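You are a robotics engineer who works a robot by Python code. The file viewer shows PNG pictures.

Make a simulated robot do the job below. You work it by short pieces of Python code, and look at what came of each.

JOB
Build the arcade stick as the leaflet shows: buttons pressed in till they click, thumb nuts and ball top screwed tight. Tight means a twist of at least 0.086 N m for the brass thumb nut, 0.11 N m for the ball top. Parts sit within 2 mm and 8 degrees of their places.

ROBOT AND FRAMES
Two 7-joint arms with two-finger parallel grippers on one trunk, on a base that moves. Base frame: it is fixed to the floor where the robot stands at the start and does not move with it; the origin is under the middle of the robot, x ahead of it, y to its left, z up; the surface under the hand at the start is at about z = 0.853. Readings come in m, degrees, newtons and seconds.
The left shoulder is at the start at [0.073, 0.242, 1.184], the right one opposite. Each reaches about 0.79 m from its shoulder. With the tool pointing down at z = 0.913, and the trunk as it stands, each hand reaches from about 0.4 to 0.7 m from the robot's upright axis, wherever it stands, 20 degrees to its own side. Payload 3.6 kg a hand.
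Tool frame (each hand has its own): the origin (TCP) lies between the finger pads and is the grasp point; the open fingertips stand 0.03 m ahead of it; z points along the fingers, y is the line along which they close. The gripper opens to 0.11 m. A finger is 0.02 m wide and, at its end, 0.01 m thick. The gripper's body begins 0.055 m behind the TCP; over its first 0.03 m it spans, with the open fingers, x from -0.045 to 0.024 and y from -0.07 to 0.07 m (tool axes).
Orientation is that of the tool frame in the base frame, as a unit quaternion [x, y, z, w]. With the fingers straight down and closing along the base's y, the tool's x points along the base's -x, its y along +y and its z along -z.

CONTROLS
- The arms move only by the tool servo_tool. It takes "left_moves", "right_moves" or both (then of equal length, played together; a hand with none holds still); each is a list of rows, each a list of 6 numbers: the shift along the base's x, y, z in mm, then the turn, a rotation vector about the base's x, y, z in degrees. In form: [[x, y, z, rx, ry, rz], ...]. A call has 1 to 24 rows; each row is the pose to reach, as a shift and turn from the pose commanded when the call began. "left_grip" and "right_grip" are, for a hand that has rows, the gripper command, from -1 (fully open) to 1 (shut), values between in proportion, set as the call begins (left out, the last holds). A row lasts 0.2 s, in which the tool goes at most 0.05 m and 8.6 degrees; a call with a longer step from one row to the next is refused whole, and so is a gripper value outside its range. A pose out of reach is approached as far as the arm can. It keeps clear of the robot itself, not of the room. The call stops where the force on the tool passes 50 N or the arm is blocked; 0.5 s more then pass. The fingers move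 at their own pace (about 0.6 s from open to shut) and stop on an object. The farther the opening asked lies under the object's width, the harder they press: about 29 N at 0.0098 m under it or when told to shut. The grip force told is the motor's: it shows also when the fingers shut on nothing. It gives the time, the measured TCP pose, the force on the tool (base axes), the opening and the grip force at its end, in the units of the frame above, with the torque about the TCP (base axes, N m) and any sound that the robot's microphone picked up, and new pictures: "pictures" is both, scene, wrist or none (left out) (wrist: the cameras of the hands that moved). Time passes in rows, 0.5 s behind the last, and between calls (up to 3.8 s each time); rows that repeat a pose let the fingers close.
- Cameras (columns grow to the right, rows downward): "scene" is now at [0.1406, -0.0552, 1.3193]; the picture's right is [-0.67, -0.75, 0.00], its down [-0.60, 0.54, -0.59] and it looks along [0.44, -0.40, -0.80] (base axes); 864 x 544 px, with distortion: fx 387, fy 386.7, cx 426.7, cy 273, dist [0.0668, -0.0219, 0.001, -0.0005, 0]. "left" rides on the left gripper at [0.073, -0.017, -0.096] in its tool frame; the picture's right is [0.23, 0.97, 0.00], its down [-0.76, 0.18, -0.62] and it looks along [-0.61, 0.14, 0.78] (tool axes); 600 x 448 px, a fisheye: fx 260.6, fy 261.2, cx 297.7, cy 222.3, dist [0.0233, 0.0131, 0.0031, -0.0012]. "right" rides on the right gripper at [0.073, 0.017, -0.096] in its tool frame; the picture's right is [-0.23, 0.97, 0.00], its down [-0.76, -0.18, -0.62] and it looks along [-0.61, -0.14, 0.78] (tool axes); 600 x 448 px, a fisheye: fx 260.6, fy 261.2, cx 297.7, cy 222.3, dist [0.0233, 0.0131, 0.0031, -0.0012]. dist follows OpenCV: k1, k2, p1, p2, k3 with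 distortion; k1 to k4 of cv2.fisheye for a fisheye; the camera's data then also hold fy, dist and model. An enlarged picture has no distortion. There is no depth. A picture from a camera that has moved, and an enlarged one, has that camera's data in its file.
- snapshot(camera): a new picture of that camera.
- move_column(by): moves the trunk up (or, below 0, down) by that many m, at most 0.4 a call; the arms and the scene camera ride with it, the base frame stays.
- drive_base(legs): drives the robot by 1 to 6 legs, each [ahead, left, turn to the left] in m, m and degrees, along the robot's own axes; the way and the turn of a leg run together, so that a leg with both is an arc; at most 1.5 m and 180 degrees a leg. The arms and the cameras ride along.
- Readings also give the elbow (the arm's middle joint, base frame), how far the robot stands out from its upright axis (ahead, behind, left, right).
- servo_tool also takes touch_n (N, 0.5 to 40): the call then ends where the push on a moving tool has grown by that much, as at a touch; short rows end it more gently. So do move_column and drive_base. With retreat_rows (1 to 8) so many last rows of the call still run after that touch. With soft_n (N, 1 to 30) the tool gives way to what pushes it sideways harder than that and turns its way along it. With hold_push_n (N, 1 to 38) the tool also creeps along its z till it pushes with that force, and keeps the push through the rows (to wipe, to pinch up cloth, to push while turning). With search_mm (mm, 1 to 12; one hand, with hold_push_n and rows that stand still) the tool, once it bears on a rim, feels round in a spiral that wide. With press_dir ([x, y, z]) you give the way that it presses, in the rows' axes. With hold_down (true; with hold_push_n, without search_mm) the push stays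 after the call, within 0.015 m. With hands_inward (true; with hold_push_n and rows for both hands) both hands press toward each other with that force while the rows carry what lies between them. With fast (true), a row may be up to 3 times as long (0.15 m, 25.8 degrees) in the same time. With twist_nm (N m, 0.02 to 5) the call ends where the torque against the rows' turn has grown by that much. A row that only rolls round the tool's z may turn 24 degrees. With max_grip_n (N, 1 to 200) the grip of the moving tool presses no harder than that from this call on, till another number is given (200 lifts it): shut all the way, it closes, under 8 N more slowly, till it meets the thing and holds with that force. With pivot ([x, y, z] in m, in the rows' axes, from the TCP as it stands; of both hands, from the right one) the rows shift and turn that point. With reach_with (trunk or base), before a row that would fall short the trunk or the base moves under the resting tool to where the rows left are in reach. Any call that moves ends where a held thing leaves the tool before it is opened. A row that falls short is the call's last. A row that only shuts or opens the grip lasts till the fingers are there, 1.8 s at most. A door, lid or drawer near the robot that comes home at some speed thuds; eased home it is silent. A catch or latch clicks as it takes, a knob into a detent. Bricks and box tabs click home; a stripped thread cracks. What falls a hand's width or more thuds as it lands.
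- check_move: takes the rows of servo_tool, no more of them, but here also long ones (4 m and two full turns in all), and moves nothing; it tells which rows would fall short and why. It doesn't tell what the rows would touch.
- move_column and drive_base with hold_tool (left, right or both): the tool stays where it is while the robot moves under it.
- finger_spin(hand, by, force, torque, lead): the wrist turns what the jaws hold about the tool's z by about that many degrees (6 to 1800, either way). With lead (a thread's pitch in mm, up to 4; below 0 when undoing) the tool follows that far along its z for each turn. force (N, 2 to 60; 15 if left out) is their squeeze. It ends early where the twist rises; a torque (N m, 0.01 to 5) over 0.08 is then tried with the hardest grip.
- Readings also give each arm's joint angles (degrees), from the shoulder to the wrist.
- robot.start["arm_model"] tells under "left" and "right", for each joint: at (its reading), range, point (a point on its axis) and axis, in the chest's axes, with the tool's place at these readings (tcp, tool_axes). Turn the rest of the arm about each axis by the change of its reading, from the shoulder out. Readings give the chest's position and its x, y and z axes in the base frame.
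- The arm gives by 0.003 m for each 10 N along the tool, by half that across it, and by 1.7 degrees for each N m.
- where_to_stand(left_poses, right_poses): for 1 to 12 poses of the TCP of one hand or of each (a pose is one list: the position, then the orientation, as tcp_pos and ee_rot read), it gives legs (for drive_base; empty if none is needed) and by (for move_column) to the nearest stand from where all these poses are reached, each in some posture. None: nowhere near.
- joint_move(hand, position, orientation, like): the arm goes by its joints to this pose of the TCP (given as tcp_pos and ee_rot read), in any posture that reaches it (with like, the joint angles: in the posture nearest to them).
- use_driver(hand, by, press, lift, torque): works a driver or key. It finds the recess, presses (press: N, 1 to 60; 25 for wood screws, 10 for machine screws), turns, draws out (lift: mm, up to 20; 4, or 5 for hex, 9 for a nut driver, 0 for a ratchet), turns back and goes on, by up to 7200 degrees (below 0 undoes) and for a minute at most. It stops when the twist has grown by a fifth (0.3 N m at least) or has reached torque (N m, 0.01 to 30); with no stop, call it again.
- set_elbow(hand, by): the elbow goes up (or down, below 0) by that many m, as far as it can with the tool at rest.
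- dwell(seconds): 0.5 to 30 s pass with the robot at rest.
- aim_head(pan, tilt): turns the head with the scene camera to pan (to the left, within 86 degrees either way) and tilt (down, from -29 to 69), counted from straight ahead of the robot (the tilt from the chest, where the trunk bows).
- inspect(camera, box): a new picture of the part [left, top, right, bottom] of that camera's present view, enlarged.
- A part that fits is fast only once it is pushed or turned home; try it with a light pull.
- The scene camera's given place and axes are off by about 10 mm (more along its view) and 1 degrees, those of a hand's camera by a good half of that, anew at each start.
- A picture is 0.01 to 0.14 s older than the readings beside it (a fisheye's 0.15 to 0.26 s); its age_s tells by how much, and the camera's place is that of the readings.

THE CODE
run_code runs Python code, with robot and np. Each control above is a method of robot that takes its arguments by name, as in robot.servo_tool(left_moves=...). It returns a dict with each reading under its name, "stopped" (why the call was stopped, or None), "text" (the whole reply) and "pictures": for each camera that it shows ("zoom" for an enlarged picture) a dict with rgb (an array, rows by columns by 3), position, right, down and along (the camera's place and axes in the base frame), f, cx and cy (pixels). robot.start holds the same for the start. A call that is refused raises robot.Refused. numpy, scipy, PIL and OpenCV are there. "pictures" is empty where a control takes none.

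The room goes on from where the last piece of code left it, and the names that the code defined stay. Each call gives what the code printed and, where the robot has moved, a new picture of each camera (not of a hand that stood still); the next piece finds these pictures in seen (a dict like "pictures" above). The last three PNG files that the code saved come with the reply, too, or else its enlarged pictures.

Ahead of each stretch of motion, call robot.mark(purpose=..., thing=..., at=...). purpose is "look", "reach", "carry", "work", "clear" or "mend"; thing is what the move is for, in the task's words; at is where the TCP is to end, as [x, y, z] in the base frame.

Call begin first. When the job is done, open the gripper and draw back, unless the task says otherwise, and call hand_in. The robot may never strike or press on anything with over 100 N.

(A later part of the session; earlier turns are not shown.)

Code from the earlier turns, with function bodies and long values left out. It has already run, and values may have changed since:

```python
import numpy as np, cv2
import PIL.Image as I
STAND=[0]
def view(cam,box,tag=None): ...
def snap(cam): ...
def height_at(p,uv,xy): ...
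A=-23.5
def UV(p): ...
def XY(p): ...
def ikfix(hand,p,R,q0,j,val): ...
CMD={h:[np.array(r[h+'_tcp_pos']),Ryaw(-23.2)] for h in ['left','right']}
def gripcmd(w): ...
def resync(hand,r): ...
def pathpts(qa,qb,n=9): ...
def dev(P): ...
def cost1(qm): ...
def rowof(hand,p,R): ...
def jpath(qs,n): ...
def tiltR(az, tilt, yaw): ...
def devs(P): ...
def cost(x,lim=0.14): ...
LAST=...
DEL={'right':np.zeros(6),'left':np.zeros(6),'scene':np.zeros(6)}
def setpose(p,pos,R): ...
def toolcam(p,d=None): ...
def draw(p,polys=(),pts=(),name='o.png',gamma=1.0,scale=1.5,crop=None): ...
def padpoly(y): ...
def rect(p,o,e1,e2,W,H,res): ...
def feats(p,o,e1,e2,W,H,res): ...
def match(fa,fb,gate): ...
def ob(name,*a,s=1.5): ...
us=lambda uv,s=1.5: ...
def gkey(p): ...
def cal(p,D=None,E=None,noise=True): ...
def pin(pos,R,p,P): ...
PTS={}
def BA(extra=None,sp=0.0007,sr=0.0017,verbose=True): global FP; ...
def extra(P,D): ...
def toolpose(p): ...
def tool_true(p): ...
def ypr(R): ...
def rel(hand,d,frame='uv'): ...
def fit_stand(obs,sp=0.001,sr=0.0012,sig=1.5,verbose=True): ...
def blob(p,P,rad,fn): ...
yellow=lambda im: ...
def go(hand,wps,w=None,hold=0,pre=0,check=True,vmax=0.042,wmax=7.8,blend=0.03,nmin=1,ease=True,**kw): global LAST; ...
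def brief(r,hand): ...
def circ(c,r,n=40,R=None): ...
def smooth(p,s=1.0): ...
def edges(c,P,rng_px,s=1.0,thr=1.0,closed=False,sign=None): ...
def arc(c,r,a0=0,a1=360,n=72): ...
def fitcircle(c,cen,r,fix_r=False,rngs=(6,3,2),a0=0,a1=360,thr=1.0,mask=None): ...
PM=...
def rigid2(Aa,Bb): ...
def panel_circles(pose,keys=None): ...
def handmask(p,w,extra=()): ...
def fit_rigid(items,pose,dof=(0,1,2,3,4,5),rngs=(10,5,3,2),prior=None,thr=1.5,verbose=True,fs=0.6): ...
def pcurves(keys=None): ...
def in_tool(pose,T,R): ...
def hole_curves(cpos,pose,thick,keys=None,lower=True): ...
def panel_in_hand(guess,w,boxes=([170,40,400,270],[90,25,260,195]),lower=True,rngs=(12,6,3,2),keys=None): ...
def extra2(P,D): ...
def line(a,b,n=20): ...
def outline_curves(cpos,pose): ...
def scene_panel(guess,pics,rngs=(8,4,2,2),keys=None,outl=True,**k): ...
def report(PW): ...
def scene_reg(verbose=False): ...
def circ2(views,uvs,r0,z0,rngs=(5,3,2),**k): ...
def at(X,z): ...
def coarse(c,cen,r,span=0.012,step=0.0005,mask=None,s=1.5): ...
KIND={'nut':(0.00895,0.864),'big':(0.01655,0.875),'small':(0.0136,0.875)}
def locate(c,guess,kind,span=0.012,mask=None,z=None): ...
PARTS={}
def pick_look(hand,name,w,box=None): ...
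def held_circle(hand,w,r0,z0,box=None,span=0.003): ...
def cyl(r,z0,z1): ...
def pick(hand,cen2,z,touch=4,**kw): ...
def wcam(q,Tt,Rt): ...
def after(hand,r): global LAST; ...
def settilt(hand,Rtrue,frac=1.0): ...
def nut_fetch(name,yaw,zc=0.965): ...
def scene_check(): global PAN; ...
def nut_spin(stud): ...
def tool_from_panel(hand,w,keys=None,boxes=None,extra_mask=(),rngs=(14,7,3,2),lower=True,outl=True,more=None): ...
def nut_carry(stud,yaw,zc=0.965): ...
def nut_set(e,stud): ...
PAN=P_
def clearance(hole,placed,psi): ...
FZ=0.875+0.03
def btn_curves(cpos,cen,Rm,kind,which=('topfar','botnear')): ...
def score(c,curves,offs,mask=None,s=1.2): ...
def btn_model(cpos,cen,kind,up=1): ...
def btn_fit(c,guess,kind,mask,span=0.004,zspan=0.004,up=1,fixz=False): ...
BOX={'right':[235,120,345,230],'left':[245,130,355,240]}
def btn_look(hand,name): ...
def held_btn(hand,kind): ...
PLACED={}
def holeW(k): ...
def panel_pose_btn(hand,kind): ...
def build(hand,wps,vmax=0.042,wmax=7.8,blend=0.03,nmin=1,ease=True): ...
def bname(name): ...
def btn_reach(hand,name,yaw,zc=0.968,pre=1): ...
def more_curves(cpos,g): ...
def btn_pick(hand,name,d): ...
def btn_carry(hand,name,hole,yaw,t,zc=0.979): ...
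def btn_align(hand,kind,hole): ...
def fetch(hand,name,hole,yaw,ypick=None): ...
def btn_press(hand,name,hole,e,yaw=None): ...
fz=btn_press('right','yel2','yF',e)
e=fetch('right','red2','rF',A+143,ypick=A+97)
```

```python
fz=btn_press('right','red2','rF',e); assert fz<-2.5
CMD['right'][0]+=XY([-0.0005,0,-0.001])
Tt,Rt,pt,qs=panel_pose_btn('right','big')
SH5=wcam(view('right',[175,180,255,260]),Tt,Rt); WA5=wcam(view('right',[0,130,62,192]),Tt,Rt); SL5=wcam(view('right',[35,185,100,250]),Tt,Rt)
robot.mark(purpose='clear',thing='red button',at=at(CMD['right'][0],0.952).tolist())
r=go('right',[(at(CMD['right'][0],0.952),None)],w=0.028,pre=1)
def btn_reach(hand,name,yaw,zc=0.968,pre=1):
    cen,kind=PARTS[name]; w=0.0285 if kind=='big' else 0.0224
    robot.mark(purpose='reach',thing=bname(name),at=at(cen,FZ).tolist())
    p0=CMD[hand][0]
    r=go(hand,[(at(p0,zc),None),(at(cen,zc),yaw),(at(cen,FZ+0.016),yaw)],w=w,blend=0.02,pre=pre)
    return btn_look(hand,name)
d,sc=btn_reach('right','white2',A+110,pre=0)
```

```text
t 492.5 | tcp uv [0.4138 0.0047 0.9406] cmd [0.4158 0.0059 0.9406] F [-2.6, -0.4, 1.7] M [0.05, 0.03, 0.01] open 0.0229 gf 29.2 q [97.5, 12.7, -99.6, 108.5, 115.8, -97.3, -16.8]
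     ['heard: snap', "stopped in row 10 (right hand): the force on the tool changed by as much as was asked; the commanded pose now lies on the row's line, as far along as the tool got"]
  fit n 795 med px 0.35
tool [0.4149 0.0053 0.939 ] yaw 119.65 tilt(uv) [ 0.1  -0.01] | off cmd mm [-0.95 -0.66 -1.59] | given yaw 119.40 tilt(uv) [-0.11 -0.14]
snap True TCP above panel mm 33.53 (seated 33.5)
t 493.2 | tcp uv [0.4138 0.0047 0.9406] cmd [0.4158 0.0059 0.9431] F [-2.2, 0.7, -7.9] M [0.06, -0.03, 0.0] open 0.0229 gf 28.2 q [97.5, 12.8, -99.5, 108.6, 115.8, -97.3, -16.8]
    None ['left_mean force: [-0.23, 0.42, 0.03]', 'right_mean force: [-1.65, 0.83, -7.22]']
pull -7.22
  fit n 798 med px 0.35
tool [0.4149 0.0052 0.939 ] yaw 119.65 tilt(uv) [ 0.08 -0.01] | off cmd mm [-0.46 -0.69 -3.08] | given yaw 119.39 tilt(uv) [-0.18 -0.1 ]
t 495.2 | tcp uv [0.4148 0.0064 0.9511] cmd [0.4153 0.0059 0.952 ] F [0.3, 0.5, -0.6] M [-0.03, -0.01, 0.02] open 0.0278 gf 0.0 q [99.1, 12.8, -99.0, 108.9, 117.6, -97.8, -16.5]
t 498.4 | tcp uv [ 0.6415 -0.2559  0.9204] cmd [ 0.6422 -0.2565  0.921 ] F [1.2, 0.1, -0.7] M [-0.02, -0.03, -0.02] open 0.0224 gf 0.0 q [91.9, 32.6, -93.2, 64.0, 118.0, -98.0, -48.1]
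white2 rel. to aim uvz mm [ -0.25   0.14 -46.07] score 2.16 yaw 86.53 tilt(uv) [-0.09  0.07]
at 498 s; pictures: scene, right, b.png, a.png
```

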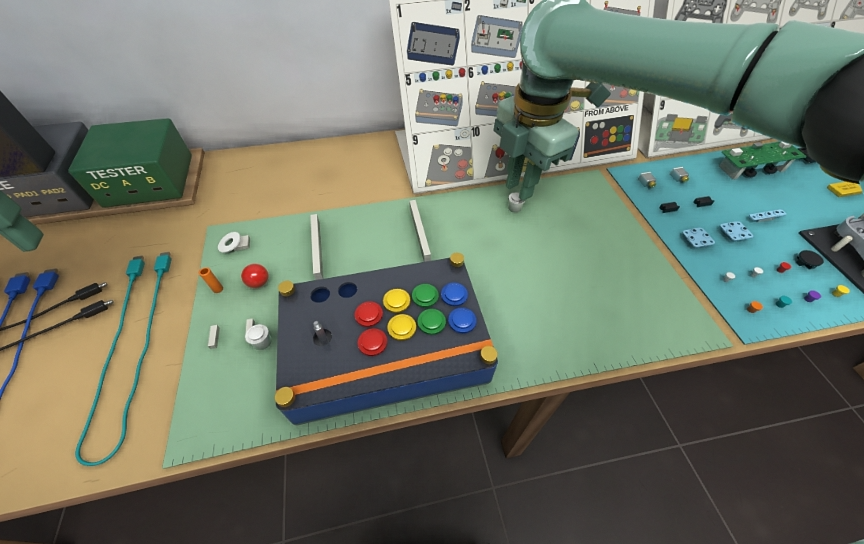

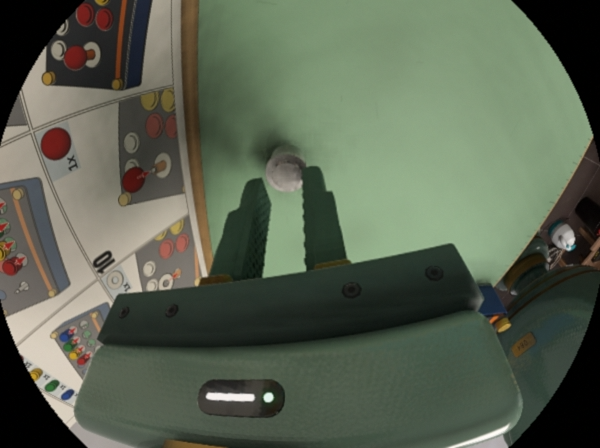

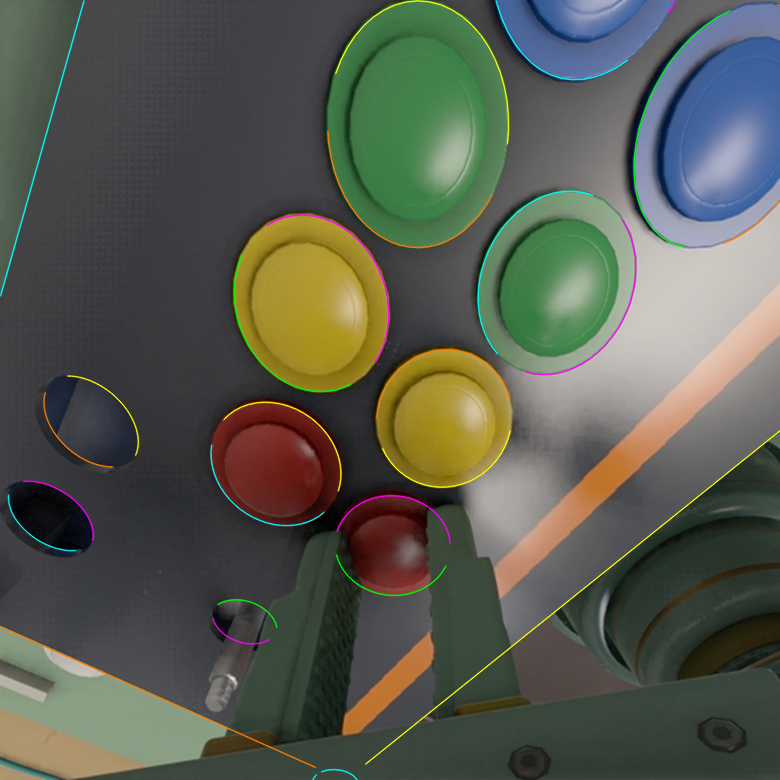

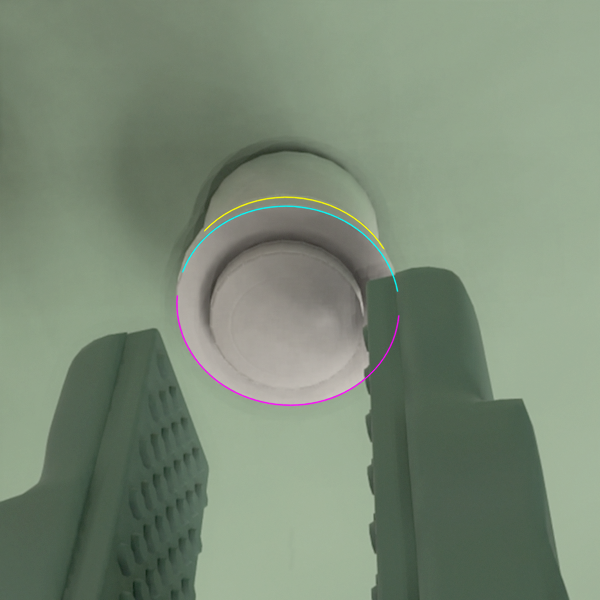

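```python
print(d, CMD['right'][0], UV(CMD['right'][0]))
print(PLACED); print({k:np.round(UV(v),4) if np.size(v)==3 else v for k,v in PTS.items()})
p=snap('right')
from PIL import Image
Image.fromarray(p['rgb']).resize((1200,896)).save('cur.png')
```

```text
[-0.0002  0.0002 -0.0461] [ 0.4866 -0.4913  0.921 ] [ 0.6422 -0.2565  0.921 ]
{'bB': ('big', array([0., 0., 0.])), 'gB': ('big', array([0., 0., 0.])), 'yB': ('big', array([0., 0., 0.])), 'rB': ('big', array([0., 0., 0.])), 'bF': ('big', array([0., 0., 0.])), 'gF': ('big', array([0., 0., 0.])), 'yF': ('big', array([0., 0., 0.])), 'rF': ('big', array([0., 0., 0.]))}
{'lf0': array([ 0.7549, -0.2822,  0.9229]), 'lf1': array([ 0.7384, -0.3154,  0.8938]), 'lf2': array([ 0.7301, -0.2556,  0.8804]), 'lf3': array([ 0.7191, -0.2717,  0.8611]), 'lf4': array([ 0.7348, -0.2558,  0.8885]), 'lf5': array([ 0.7194, -0.294 ,  0.8613]), 'lf6': array([ 0.7263, -0.3046,  0.8725]), 'lf7': array([ 0.7421, -0.2475,  0.9012]), 'lf8': array([ 0.7636, -0.4063,  0.936 ]), 'lf9': array([ 0.7536, -0.4198,  0.9181]), 'lf10': array([ 0.7481, -0.4019,  0.9089]), 'lf11': array([ 0.763 , -0.4746,  0.9336]), 'lf12': array([ 0.7596, -0.4539,  0.9281]), 'lf13': array([ 0.7622, -0.4592,  0.9323]), 'lf14': array([ 0.7598, -0.4192,  0.929 ]), 'lf15': array([ 0.7592, -0.4224,  0.9281]), 'lf16': array([ 0.7621, -0.4225,  0.933 ]), 'lf17': array([ 0.7595, -0.451 ,  0.928 ]), 'lf18': array([ 0.7625, -0.4244,  0.9336]), 'lf19': array([ 0.763 , -0.48  ,  0.9337]), 'lf20': array([ 0.7636, -0.4817,  0.9346]), 'lf21': array([ 0.763 , -0.4747,  0.9336]), 'lf22': array([ 0.7607, -0.485 ,  0.9295]), 'lf23': array([ 0.7623, -0.4173,  0.9334]), 'lf24': array([ 0.755 , -0.2854,  0.9228]), 'lf25': array([ 0.7544, -0.2796,  0.9221]), 'lf26': array([ 0.7549, -0.2822,  0.9229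]), 'lf27': array([ 0.7551, -0.287 ,  0.9232]), 'lf28': array([ 0.7329, -0.3906,  0.8829]), 'lf29': array([ 0.7542, -0.2832,  0.9216]), 'lf30': array([ 0.7311, -0.3889,  0.8799]), 'lf31': array([ 0.7556, -0.2854,  0.9243]), 'lf32': array([ 0.7785, -0.4606,  0.9608]), 'lf33': array([ 0.787 , -0.4578,  0.976 ]), 'lf34': array([ 0.7811, -0.4587,  0.9656]), 'lf35': array([ 0.7881, -0.4593,  0.9776]), 'lf36': array([ 0.7858, -0.454 ,  0.9736]), 'lf37': array([ 0.773 , -0.4891,  0.9508]), 'lf38': array([ 0.7878, -0.4582,  0.9772]), 'lf39': array([ 0.7778, -0.4529,  0.9598]), 'lf40': array([ 0.8048, -0.4114,  1.0073]), 'lf41': array([ 0.8238, -0.4594,  1.0396]), 'lf42': array([ 0.8008, -0.4828,  0.9993]), 'lf43': array([ 0.8019, -0.3899,  1.0026]), 'lf44': array([ 0.8247, -0.4231,  1.0415]), 'lf45': array([ 0.8159, -0.3804,  1.0269]), 'lf46': array([ 0.8285, -0.4379,  1.0476]), 'lf47': array([ 0.824 , -0.4638,  1.0398]), 'lf48': array([ 0.8365, -0.4321,  1.0618]), 'lf49': array([ 0.8   , -0.3825,  0.9989]), 'lf50': array([ 0.817 , -0.38  ,  1.0293]), 'lf51': array([ 0.8233, -0.4732,  1.0381]), 'lf52': array([ 0.8257, -0.3866,  1.0435]), 'lf53': array([ 0.822 , -0.4755,  1.0354]), 'lf54': array([ 0.8272, -0.4356,  1.0458]), 'lf55': array([ 0.816 , -0.3805,  1.0269]), 'studFL': array([0.3696, 0.1001, 0.912 ]), 'studBL': array([0.5079, 0.0998, 0.912 ]), 'studFR': array([ 0.3697, -0.118 ,  0.912 ]), 'studBR': array([ 0.5079, -0.1182,  0.912 ]), 'pinFL': array([ 0.4219, -0.019 ,  0.8727]), 'pinBL': array([ 0.4559, -0.019 ,  0.8727]), 'pinFR': array([ 0.4216, -0.089 ,  0.8727]), 'phFL': array([0.5529, 0.1   , 0.8758]), 'phBL': array([0.6909, 0.1   , 0.8758]), 'phFR': array([ 0.5524, -0.118 ,  0.8758]), 'phBR': array([ 0.6903, -0.118 ,  0.8758]), 'nut1': array([ 0.5921, -0.1709,  0.8637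]), 'nut2': array([ 0.6337, -0.3116,  0.8637]), 'nut3': array([ 0.3885, -0.2956,  0.8637]), 'nut4': array([ 0.3983, -0.3377,  0.8637]), 'pcbFR': array([ 0.3812, -0.2517,  0.8536]), 'pcbFL': array([ 0.3812, -0.182 ,  0.8536]), 'pcbBL': array([ 0.4151, -0.1818,  0.8536]), 'levBL': array([ 0.6331, -0.349 ,  0.8821]), 'levFL': array([ 0.5832, -0.3576,  0.8822]), 'levFR': array([ 0.5912, -0.4081,  0.8823]), 'levTip': array([ 0.6126, -0.3786,  0.934 ]), 'lev2BR': array([ 0.6675, -0.4253,  0.8816]), 'lev2FR': array([ 0.6163, -0.433 ,  0.8823]), 'lev2FL': array([ 0.609 , -0.3831,  0.8834]), 'brBL': array([0.4632, 0.0901, 0.871 ]), 'brBR': array([0.4628, 0.0312, 0.8712]), 'brFR': array([0.4049, 0.0313, 0.8706]), 'h_rB': array([0.6358, 0.005 , 0.8758]), 'h_rF': array([0.5978, 0.0051, 0.8757]), 'h_yB': array([ 0.6477, -0.031 ,  0.8758]), 'h_yF': array([ 0.6097, -0.031 ,  0.8758]), 'h_gB': array([ 0.6477, -0.067 ,  0.8758]), 'h_gF': array([ 0.6096, -0.0669,  0.8758]), 'h_bB': array([ 0.6416, -0.1029,  0.8758]), 'h_bF': array([ 0.6036, -0.1029,  0.8757]), 'h_w2': array([0.6778, 0.027 , 0.8758])}
at 498 s; pictures: cur.png
```

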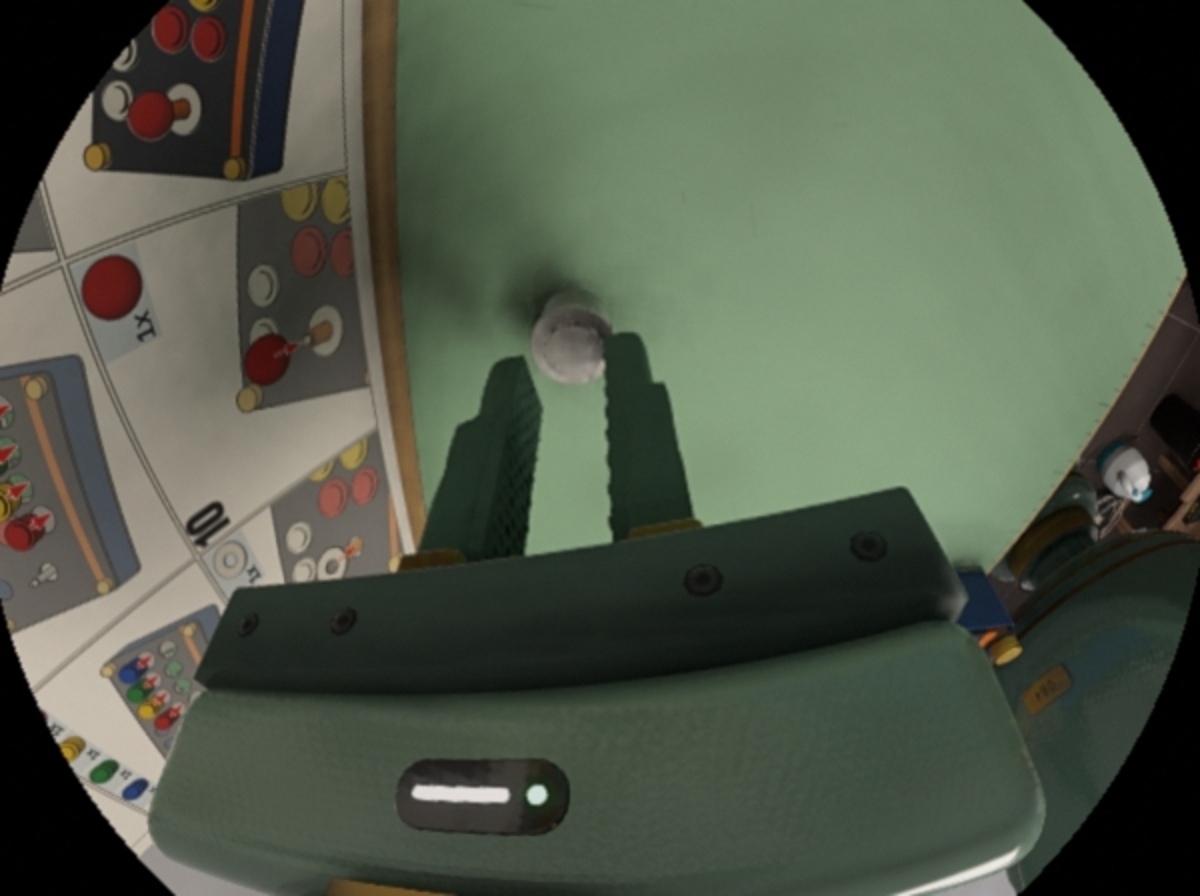

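```python
print(KIND,BOX,PM, {k:(np.round(UV(v[0]),4),v[1]) for k,v in PARTS.items()})
```

```text
{'nut': (0.00895, 0.864), 'big': (0.01662, 0.875), 'small': (0.0136, 0.875)} {'right': [235, 120, 345, 230], 'left': [245, 130, 355, 240]} {'w1': array([0.056, 0.07 ]), 'w2': array([0.056, 0.036]), 'stick': array([-0.005,  0.07 ]), 'rB': array([0.014, 0.014]), 'rF': array([-0.024,  0.014]), 'yB': array([ 0.026, -0.022]), 'yF': array([-0.012, -0.022]), 'gB': array([ 0.026, -0.058]), 'gF': array([-0.012, -0.058]), 'bB': array([ 0.02 , -0.094]), 'bF': array([-0.018, -0.094]), 'FL': array([-0.069,  0.109]), 'FR': array([-0.069, -0.109]), 'BL': array([0.069, 0.109]), 'BR': array([ 0.069, -0.109])} {'nut1': (array([ 0.592 , -0.1705,  0.864 ]), 'nut'), 'nut2': (array([ 0.634 , -0.3116,  0.864 ]), 'nut'), 'nut3': (array([ 0.3883, -0.2952,  0.864 ]), 'nut'), 'nut4': (array([ 0.3982, -0.3375,  0.864 ]), 'nut'), 'red1': (array([ 0.651, -0.193,  0.875]), 'big'), 'red2': (array([ 0.5646, -0.2714,  0.875 ]), 'big'), 'yel1': (array([ 0.5356, -0.1876,  0.875 ]), 'big'), 'blue2': (array([ 0.51  , -0.3016,  0.875 ]), 'big'), 'white2': (array([ 0.6422, -0.2565,  0.875 ]), 'small'), 'green2': (array([ 0.4538, -0.321 ,  0.875 ]), 'big'), 'yel2': (array([ 0.4256, -0.4004,  0.875 ]), 'big'), 'green1': (array([ 0.5453, -0.3818,  0.875 ]), 'big'), 'blue1': (array([ 0.4807, -0.2028,  0.875 ]), 'big'), 'white1': (array([0.4747, 0.1464, 0.875 ]), 'small')}
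at 498 s; pictures: none, as the robot has not moved
```

```python
t=btn_pick('right','white2',d)
print(t)
assert np.hypot(*t[:2])<0.002
e=btn_carry('right','white2','w2',A+110,t)
```

```text
t 500.1 | tcp uv [ 0.6425 -0.2553  0.9069] cmd [ 0.6419 -0.2564  0.9069] F [0.7, -0.5, 0.0] M [0.01, -0.03, -0.02] open 0.0224 gf 0.0 q [90.2, 32.1, -92.9, 63.0, 116.4, -96.5, -49.2]
     ["stopped in row 5 (right hand): the force on the tool changed by as much as was asked; the commanded pose now lies on the row's line, as far along as the tool got"]
t 500.6 | tcp uv [ 0.6422 -0.2572  0.9066] cmd [ 0.6419 -0.2564  0.9069] F [-1.1, 0.5, 0.4] M [-0.01, 0.02, -0.01] open 0.0169 gf 28.9 q [90.2, 32.1, -92.8, 62.9, 116.4, -96.5, -49.4]
    None ['left_mean force: [0.14, 0.08, 0.1]', 'right_mean force: [0.2, 0.34, 0.44]']
held button: by size [ 0.41 -0.05 30.19] at tips [ 0.4  -0.05 30.2 ] score 2.02
[ 0.0004 -0.      0.0302]
t 503.7 | tcp uv [0.4956 0.0273 0.9606] cmd [0.4948 0.0279 0.9615] F [-0.4, -0.6, 1.2] M [0.03, 0.0, -0.01] open 0.0169 gf 29.1 q [100.4, 7.1, -99.2, 88.1, 122.1, -97.3, 0.5]
  fit n 703 med px 0.33
tool [0.4945 0.0274 0.9605] yaw 86.77 tilt(uv) [ 0.06 -0.03] | off cmd mm [-0.24 -0.5  -1.03] | given yaw 86.62 tilt(uv) [-0.06  0.06]
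held button: by size [ 1.08  0.19 29.06] at tips [ 0.43 -0.02 30.2 ] score 2.27
hole - button bottom uvz mm [ 0.02  0.49 -2.28]
at 504 s; pictures: scene, right, b.png, c.png
```

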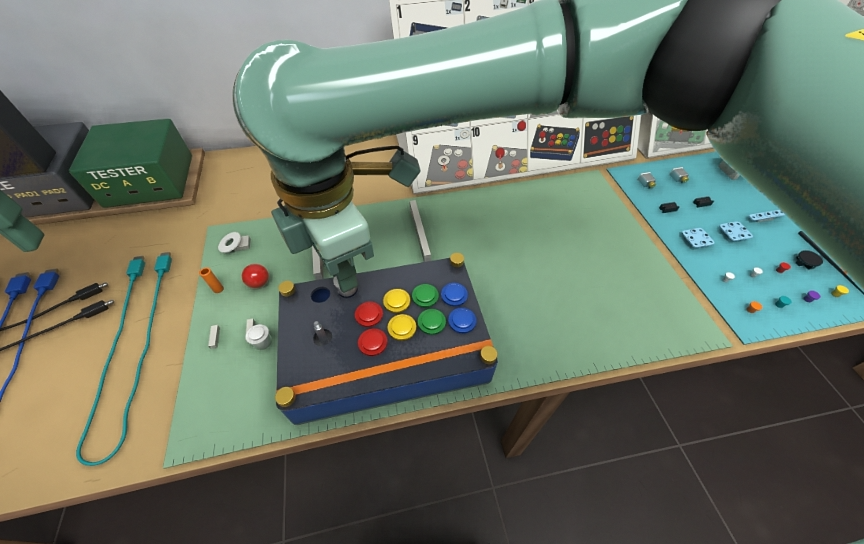

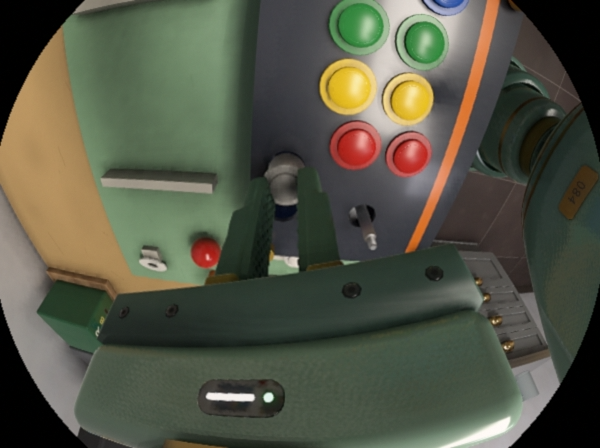

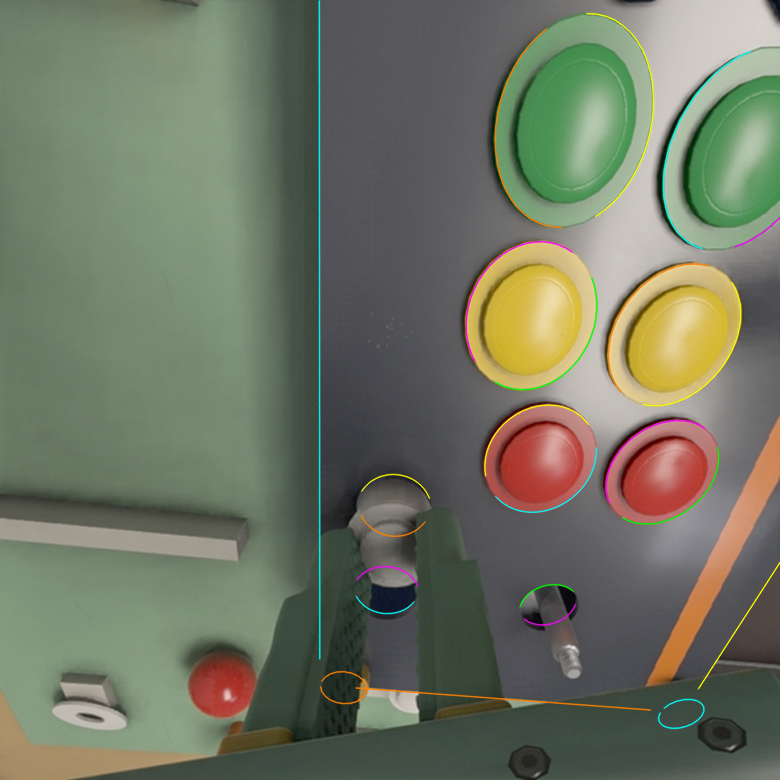

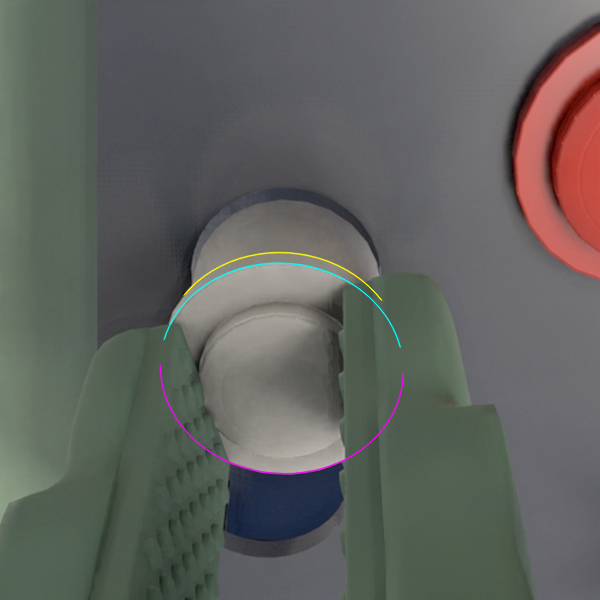

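```python
fz=btn_press('right','white2','w2',e)
```

```text
t 506.3 | tcp uv [0.496  0.0268 0.9403] cmd [0.4948 0.0283 0.9403] F [-1.6, -0.2, 2.8] M [0.01, 0.04, 0.02] open 0.0169 gf 28.7 q [97.9, 6.7, -99.9, 87.1, 119.2, -95.8, -0.4]
     ['heard: snap', "stopped in row 10 (right hand): the force on the tool changed by as much as was asked; the commanded pose now lies on the row's line, as far along as the tool got"]
  fit n 617 med px 0.35
tool [0.4949 0.0278 0.9389] yaw 86.79 tilt(uv) [ 0.04 -0.07] | off cmd mm [ 0.08 -0.45 -1.4 ] | given yaw 86.57 tilt(uv) [-0.05 -0.09]
snap True TCP above panel mm 33.42 (seated 33.5)
t 507.0 | tcp uv [0.4959 0.0267 0.9403] cmd [0.4948 0.0283 0.9428] F [0.4, -0.8, -6.6] M [-0.03, -0.08, 0.0] open 0.0169 gf 28.9 q [98.0, 6.8, -100.0, 87.4, 119.1, -95.8, -0.2]
    None ['left_mean force: [-0.08, -0.06, -0.22]', 'right_mean force: [0.4, -0.89, -6.18]']
pull -6.18
at 507 s; pictures: scene, right, b.png
```

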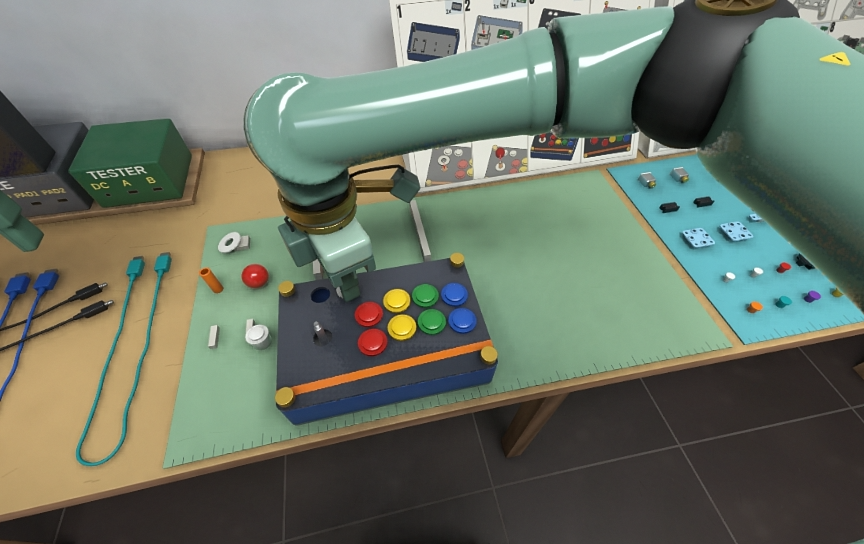

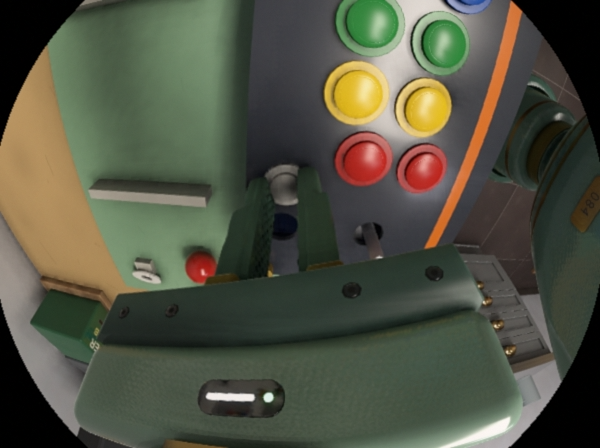

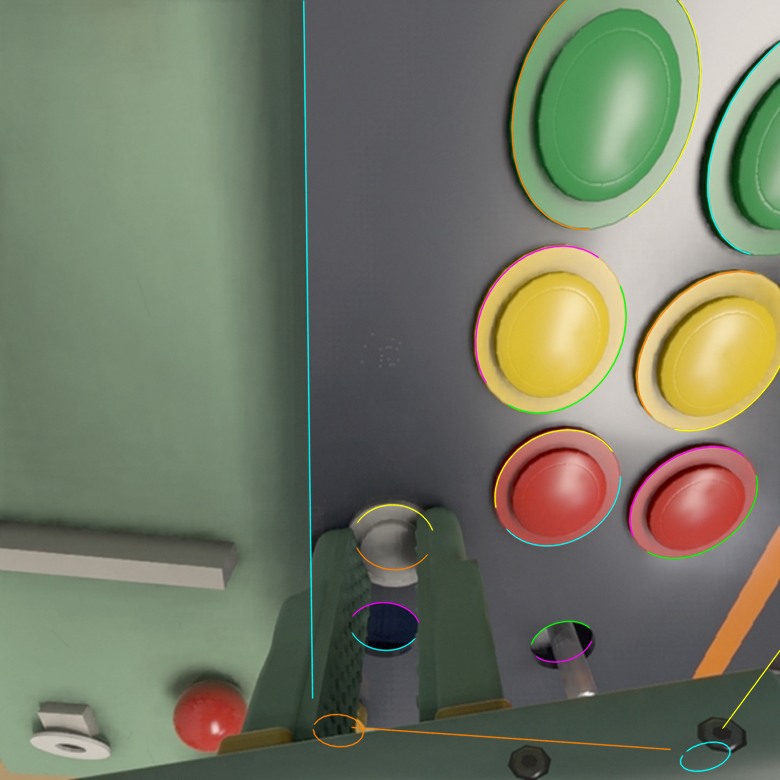

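```python
def go2(wl,wr,wleft=None,wright=None,pre=0,dl=0,dr=0,blend=0.02):
    global LAST
    rl,pl,Rl=build('left',wl,blend=blend); rr,pr,Rr=build('right',wr,blend=blend)
    rl=[[0.]*6]*dl+rl; rr=[[0.]*6]*dr+rr
    n=max(len(rl),len(rr)); rl+= [rl[-1]]*(n-len(rl)); rr+=[rr[-1]]*(n-len(rr))
    assert n<=24,n
    t=robot.check_move(left_moves=rl,right_moves=rr)['text']; print(n,t)
    if t.count('every row is in reach')<1 or 'short' in t: raise RuntimeError(t)
    a=dict(left_moves=rl,right_moves=rr)
    if wleft is not None: a['left_grip']=gripcmd(wleft)
    if wright is not None: a['right_grip']=gripcmd(wright)
    r=robot.servo_tool(**a); LAST=r; STAND[0]+=1
    CMD['left']=[pl,Rl];CMD['right']=[pr,Rr]
    brief(r,'left');brief(r,'right'); return r
# look again at the white button from the head camera before the reach
scene_reg()
q=view('scene',[225,305,295,365]); c=cal(q)
cen=PARTS['white1'][0]
draw(c,[circ(cen,0.0136),circ(at(cen,0.8795),0.009)],name='a.png',scale=1.5)
print(UV(CMD['left'][0]),ypr(CMD['left'][1]),UV(LAST['left_tcp_pos']))
```

```text
scene reg n 34 [-0.09 -0.06 -0.31] [0.006 0.016 0.023]
[0.5  0.3  1.08] yaw -23.50 tilt(uv) [0. 0.] [0.4997 0.3024 1.0789]
at 507 s; pictures: a.png
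```

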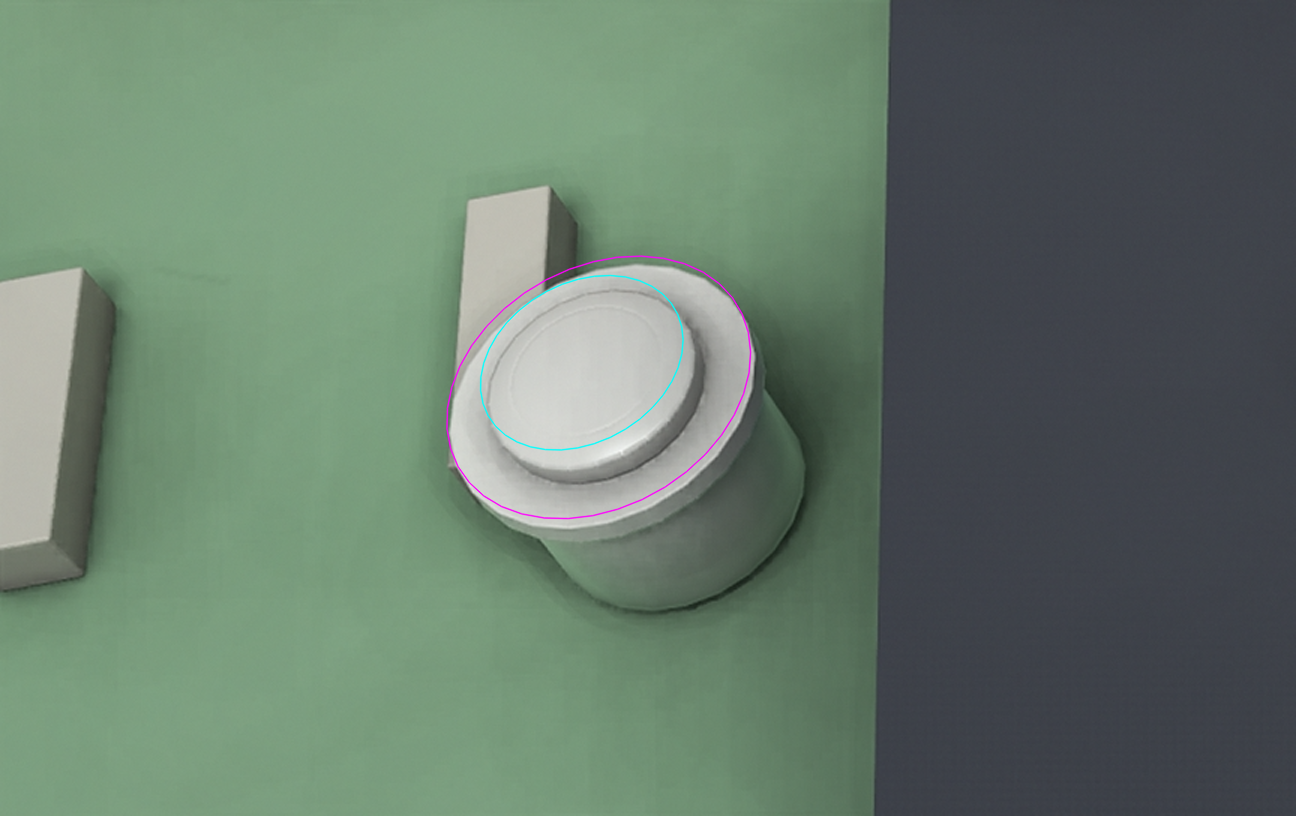

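```python
cen=PARTS['white1'][0]
robot.mark(purpose='reach',thing=bname('white1'),at=at(cen,FZ).tolist())
p0=CMD['right'][0]; RPARK=XY(np.array([0.47,-0.27,1.05]))
r=go2([(at(cen,0.975),A-90),(at(cen,FZ+0.016),A-90)],[(at(p0,1.0),None),(RPARK,A+60)],wleft=0.0224,wright=0.0224,dr=1)
d,sc=btn_look('left','white1')
```

```text
17 every row is in reach
t 511.6 | tcp uv [0.4754 0.148  0.9197] cmd [0.4747 0.1464 0.921 ] F [0.3, -0.3, -0.4] M [0.03, -0.01, 0.01] open 0.0226 gf 0.0 q [79.7, 37.8, -81.9, 110.9, 111.8, -112.4, 18.2]
t 511.6 | tcp uv [ 0.47   -0.2713  1.0485] cmd [ 0.47 -0.27  1.05] F [0.0, 0.2, 0.4] M [0.01, -0.02, 0.03] open 0.0227 gf 0.1 q [121.1, 58.5, -108.0, 116.1, 134.4, -104.6, 28.3]
white1 rel. to aim uvz mm [  0.42  -1.14 -43.61] score 2.11 yaw -113.50 tilt(uv) [-0.    0.11]
at 512 s; pictures: scene, right, left, a.png
```

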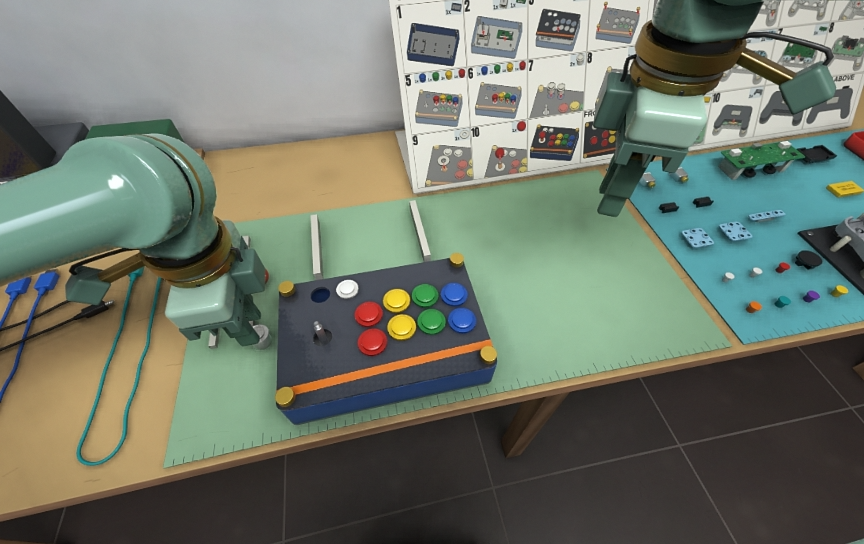

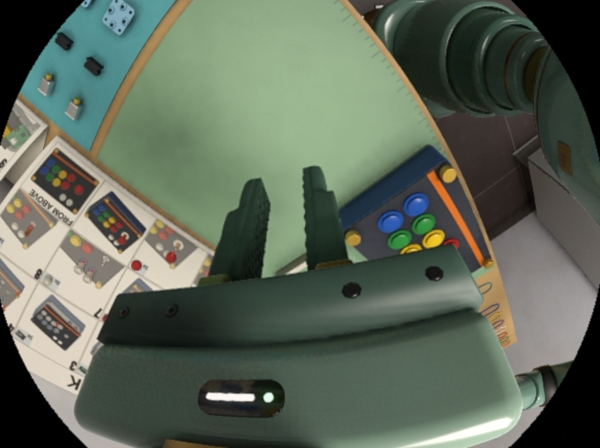

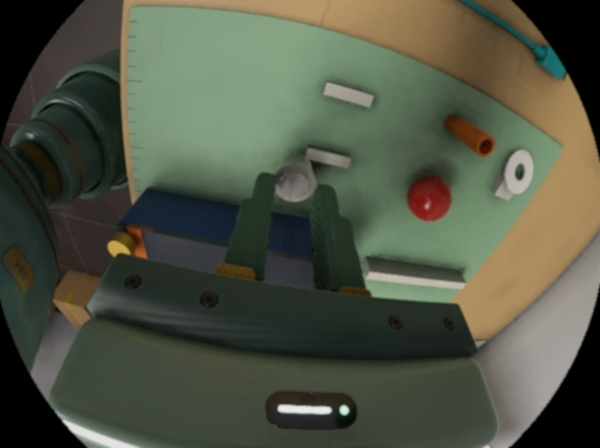

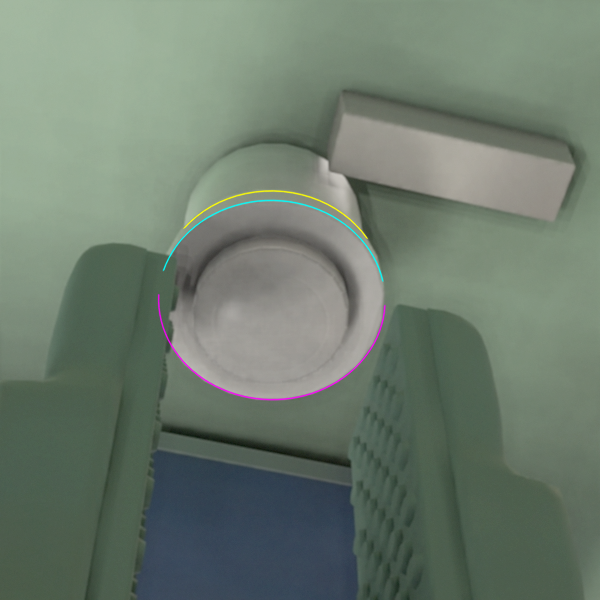

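```python
LA={}
LA['sl']=view('left',[425,95,525,170]); LA['wa']=view('left',[470,138,570,213]); LA['ba']=view('left',[380,162,480,237]); LA['btn']=view('left',[245,130,355,240]); LA['bars']=view('left',[285,65,405,185])
LA['case1']=view('left',[95,175,255,295]);LA['case2']=view('left',[240,200,360,300]);LA['rest']=view('left',[355,235,480,310])
LA_T=CMD['left'][0].copy();LA_R=tool_true(LA['sl'])[1]
for k,n in (('sl','a.png'),('wa','b.png'),('ba','c.png')): draw(LA[k],name=n,gamma=0.7,scale=1.6)
print(DEL)
```

```text
{'right': array([ 0.0065, -0.0002, -0.0057, -0.0056,  0.0016,  0.0103]), 'left': array([ 0.0012, -0.0023, -0.0052,  0.0068,  0.0049, -0.0041]), 'scene': array([-0.0022,  0.0016,  0.0142,  0.0015, -0.003 ,  0.0044])}
at 512 s; pictures: a.png, b.png, c.png
```

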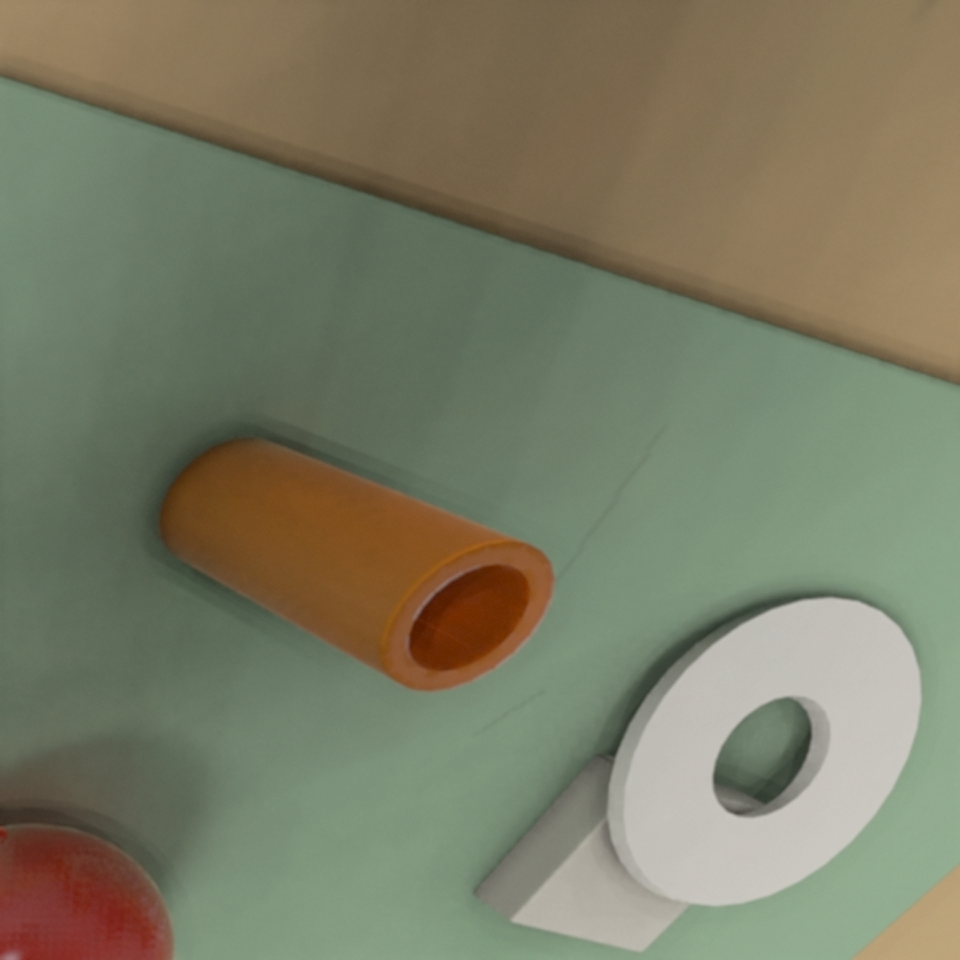

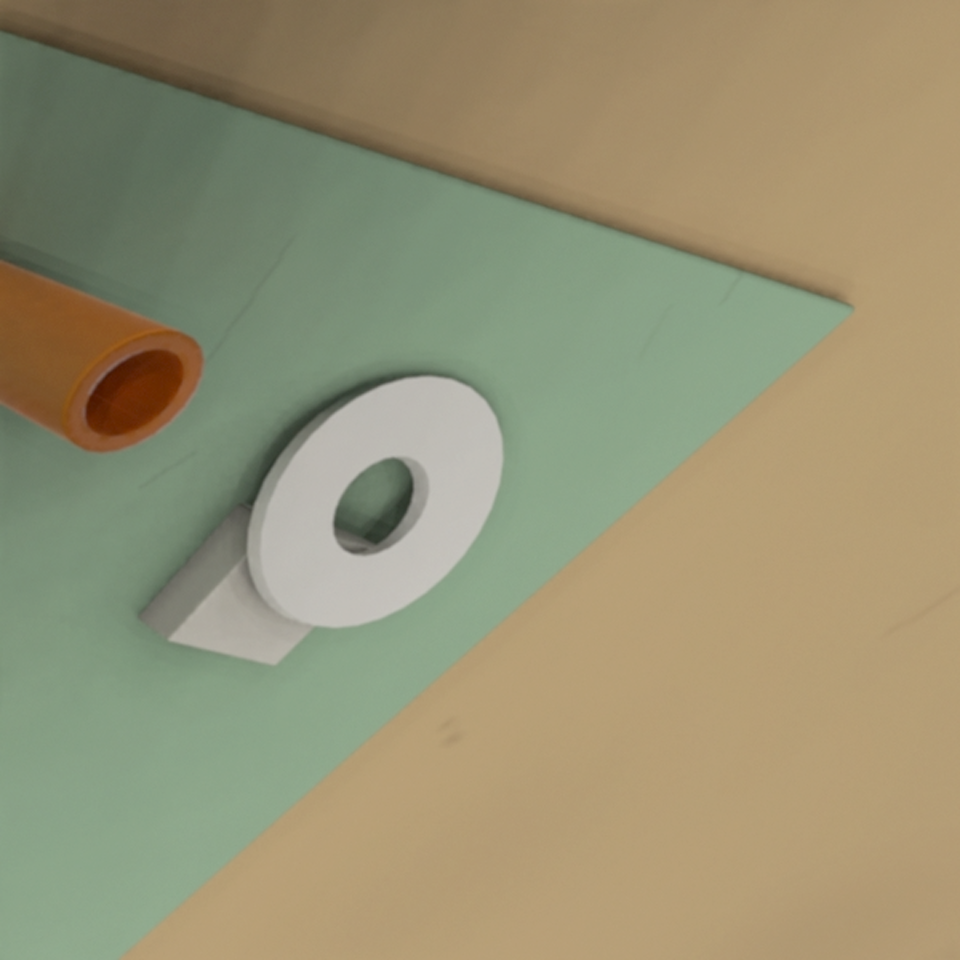

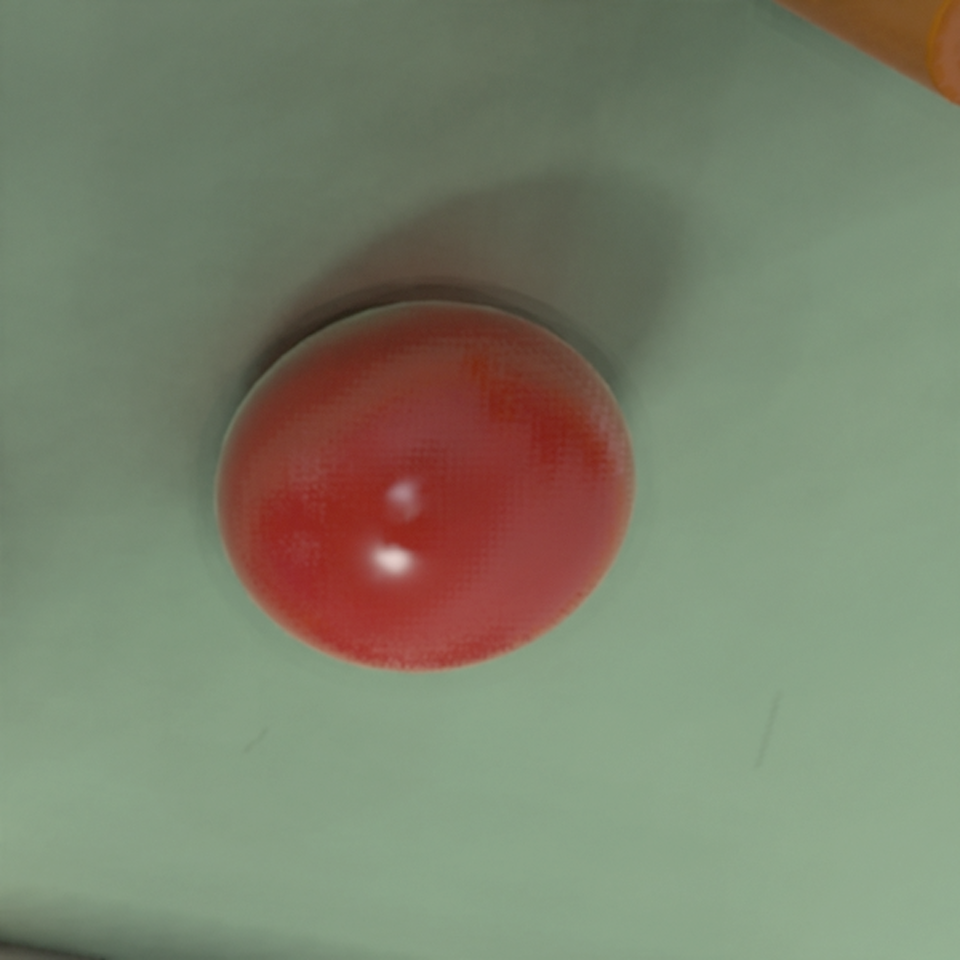

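```python
GR={};GL={}
GR['tips']=view('right',[225,150,345,270]); GL['tips']=view('left',[235,155,355,275])
for k,(x,y) in enumerate([(124,312),(172,310),(352,290),(434,273)]): GR[k]=view('right',[x-50,y-50,x+50,y+50])
for k,(x,y) in enumerate([(133,282),(209,299),(395,322),(449,324)]): GL[k]=view('left',[x-50,y-50,x+50,y+50])
draw(GR['tips'],name='a.png',gamma=0.55,scale=2);draw(GL['tips'],name='b.png',gamma=0.5,scale=2)
im=np.vstack([np.hstack([G[k]['rgb'][200:400,200:400] for k in range(4)]) for G in (GR,GL)])
I.fromarray(cv2.resize((255*(im/255.)**0.45).astype(np.uint8),None,fx=2,fy=2,interpolation=cv2.INTER_CUBIC)).save('c.png')
print(GR[0]['rgb'].shape, GR[0]['f'],GR[0]['cx'],GR[0]['cy'])
```

```text
(600, 600, 3) 809.1 1016.0 -83.3
at 512 s; pictures: a.png, b.png, c.png
```

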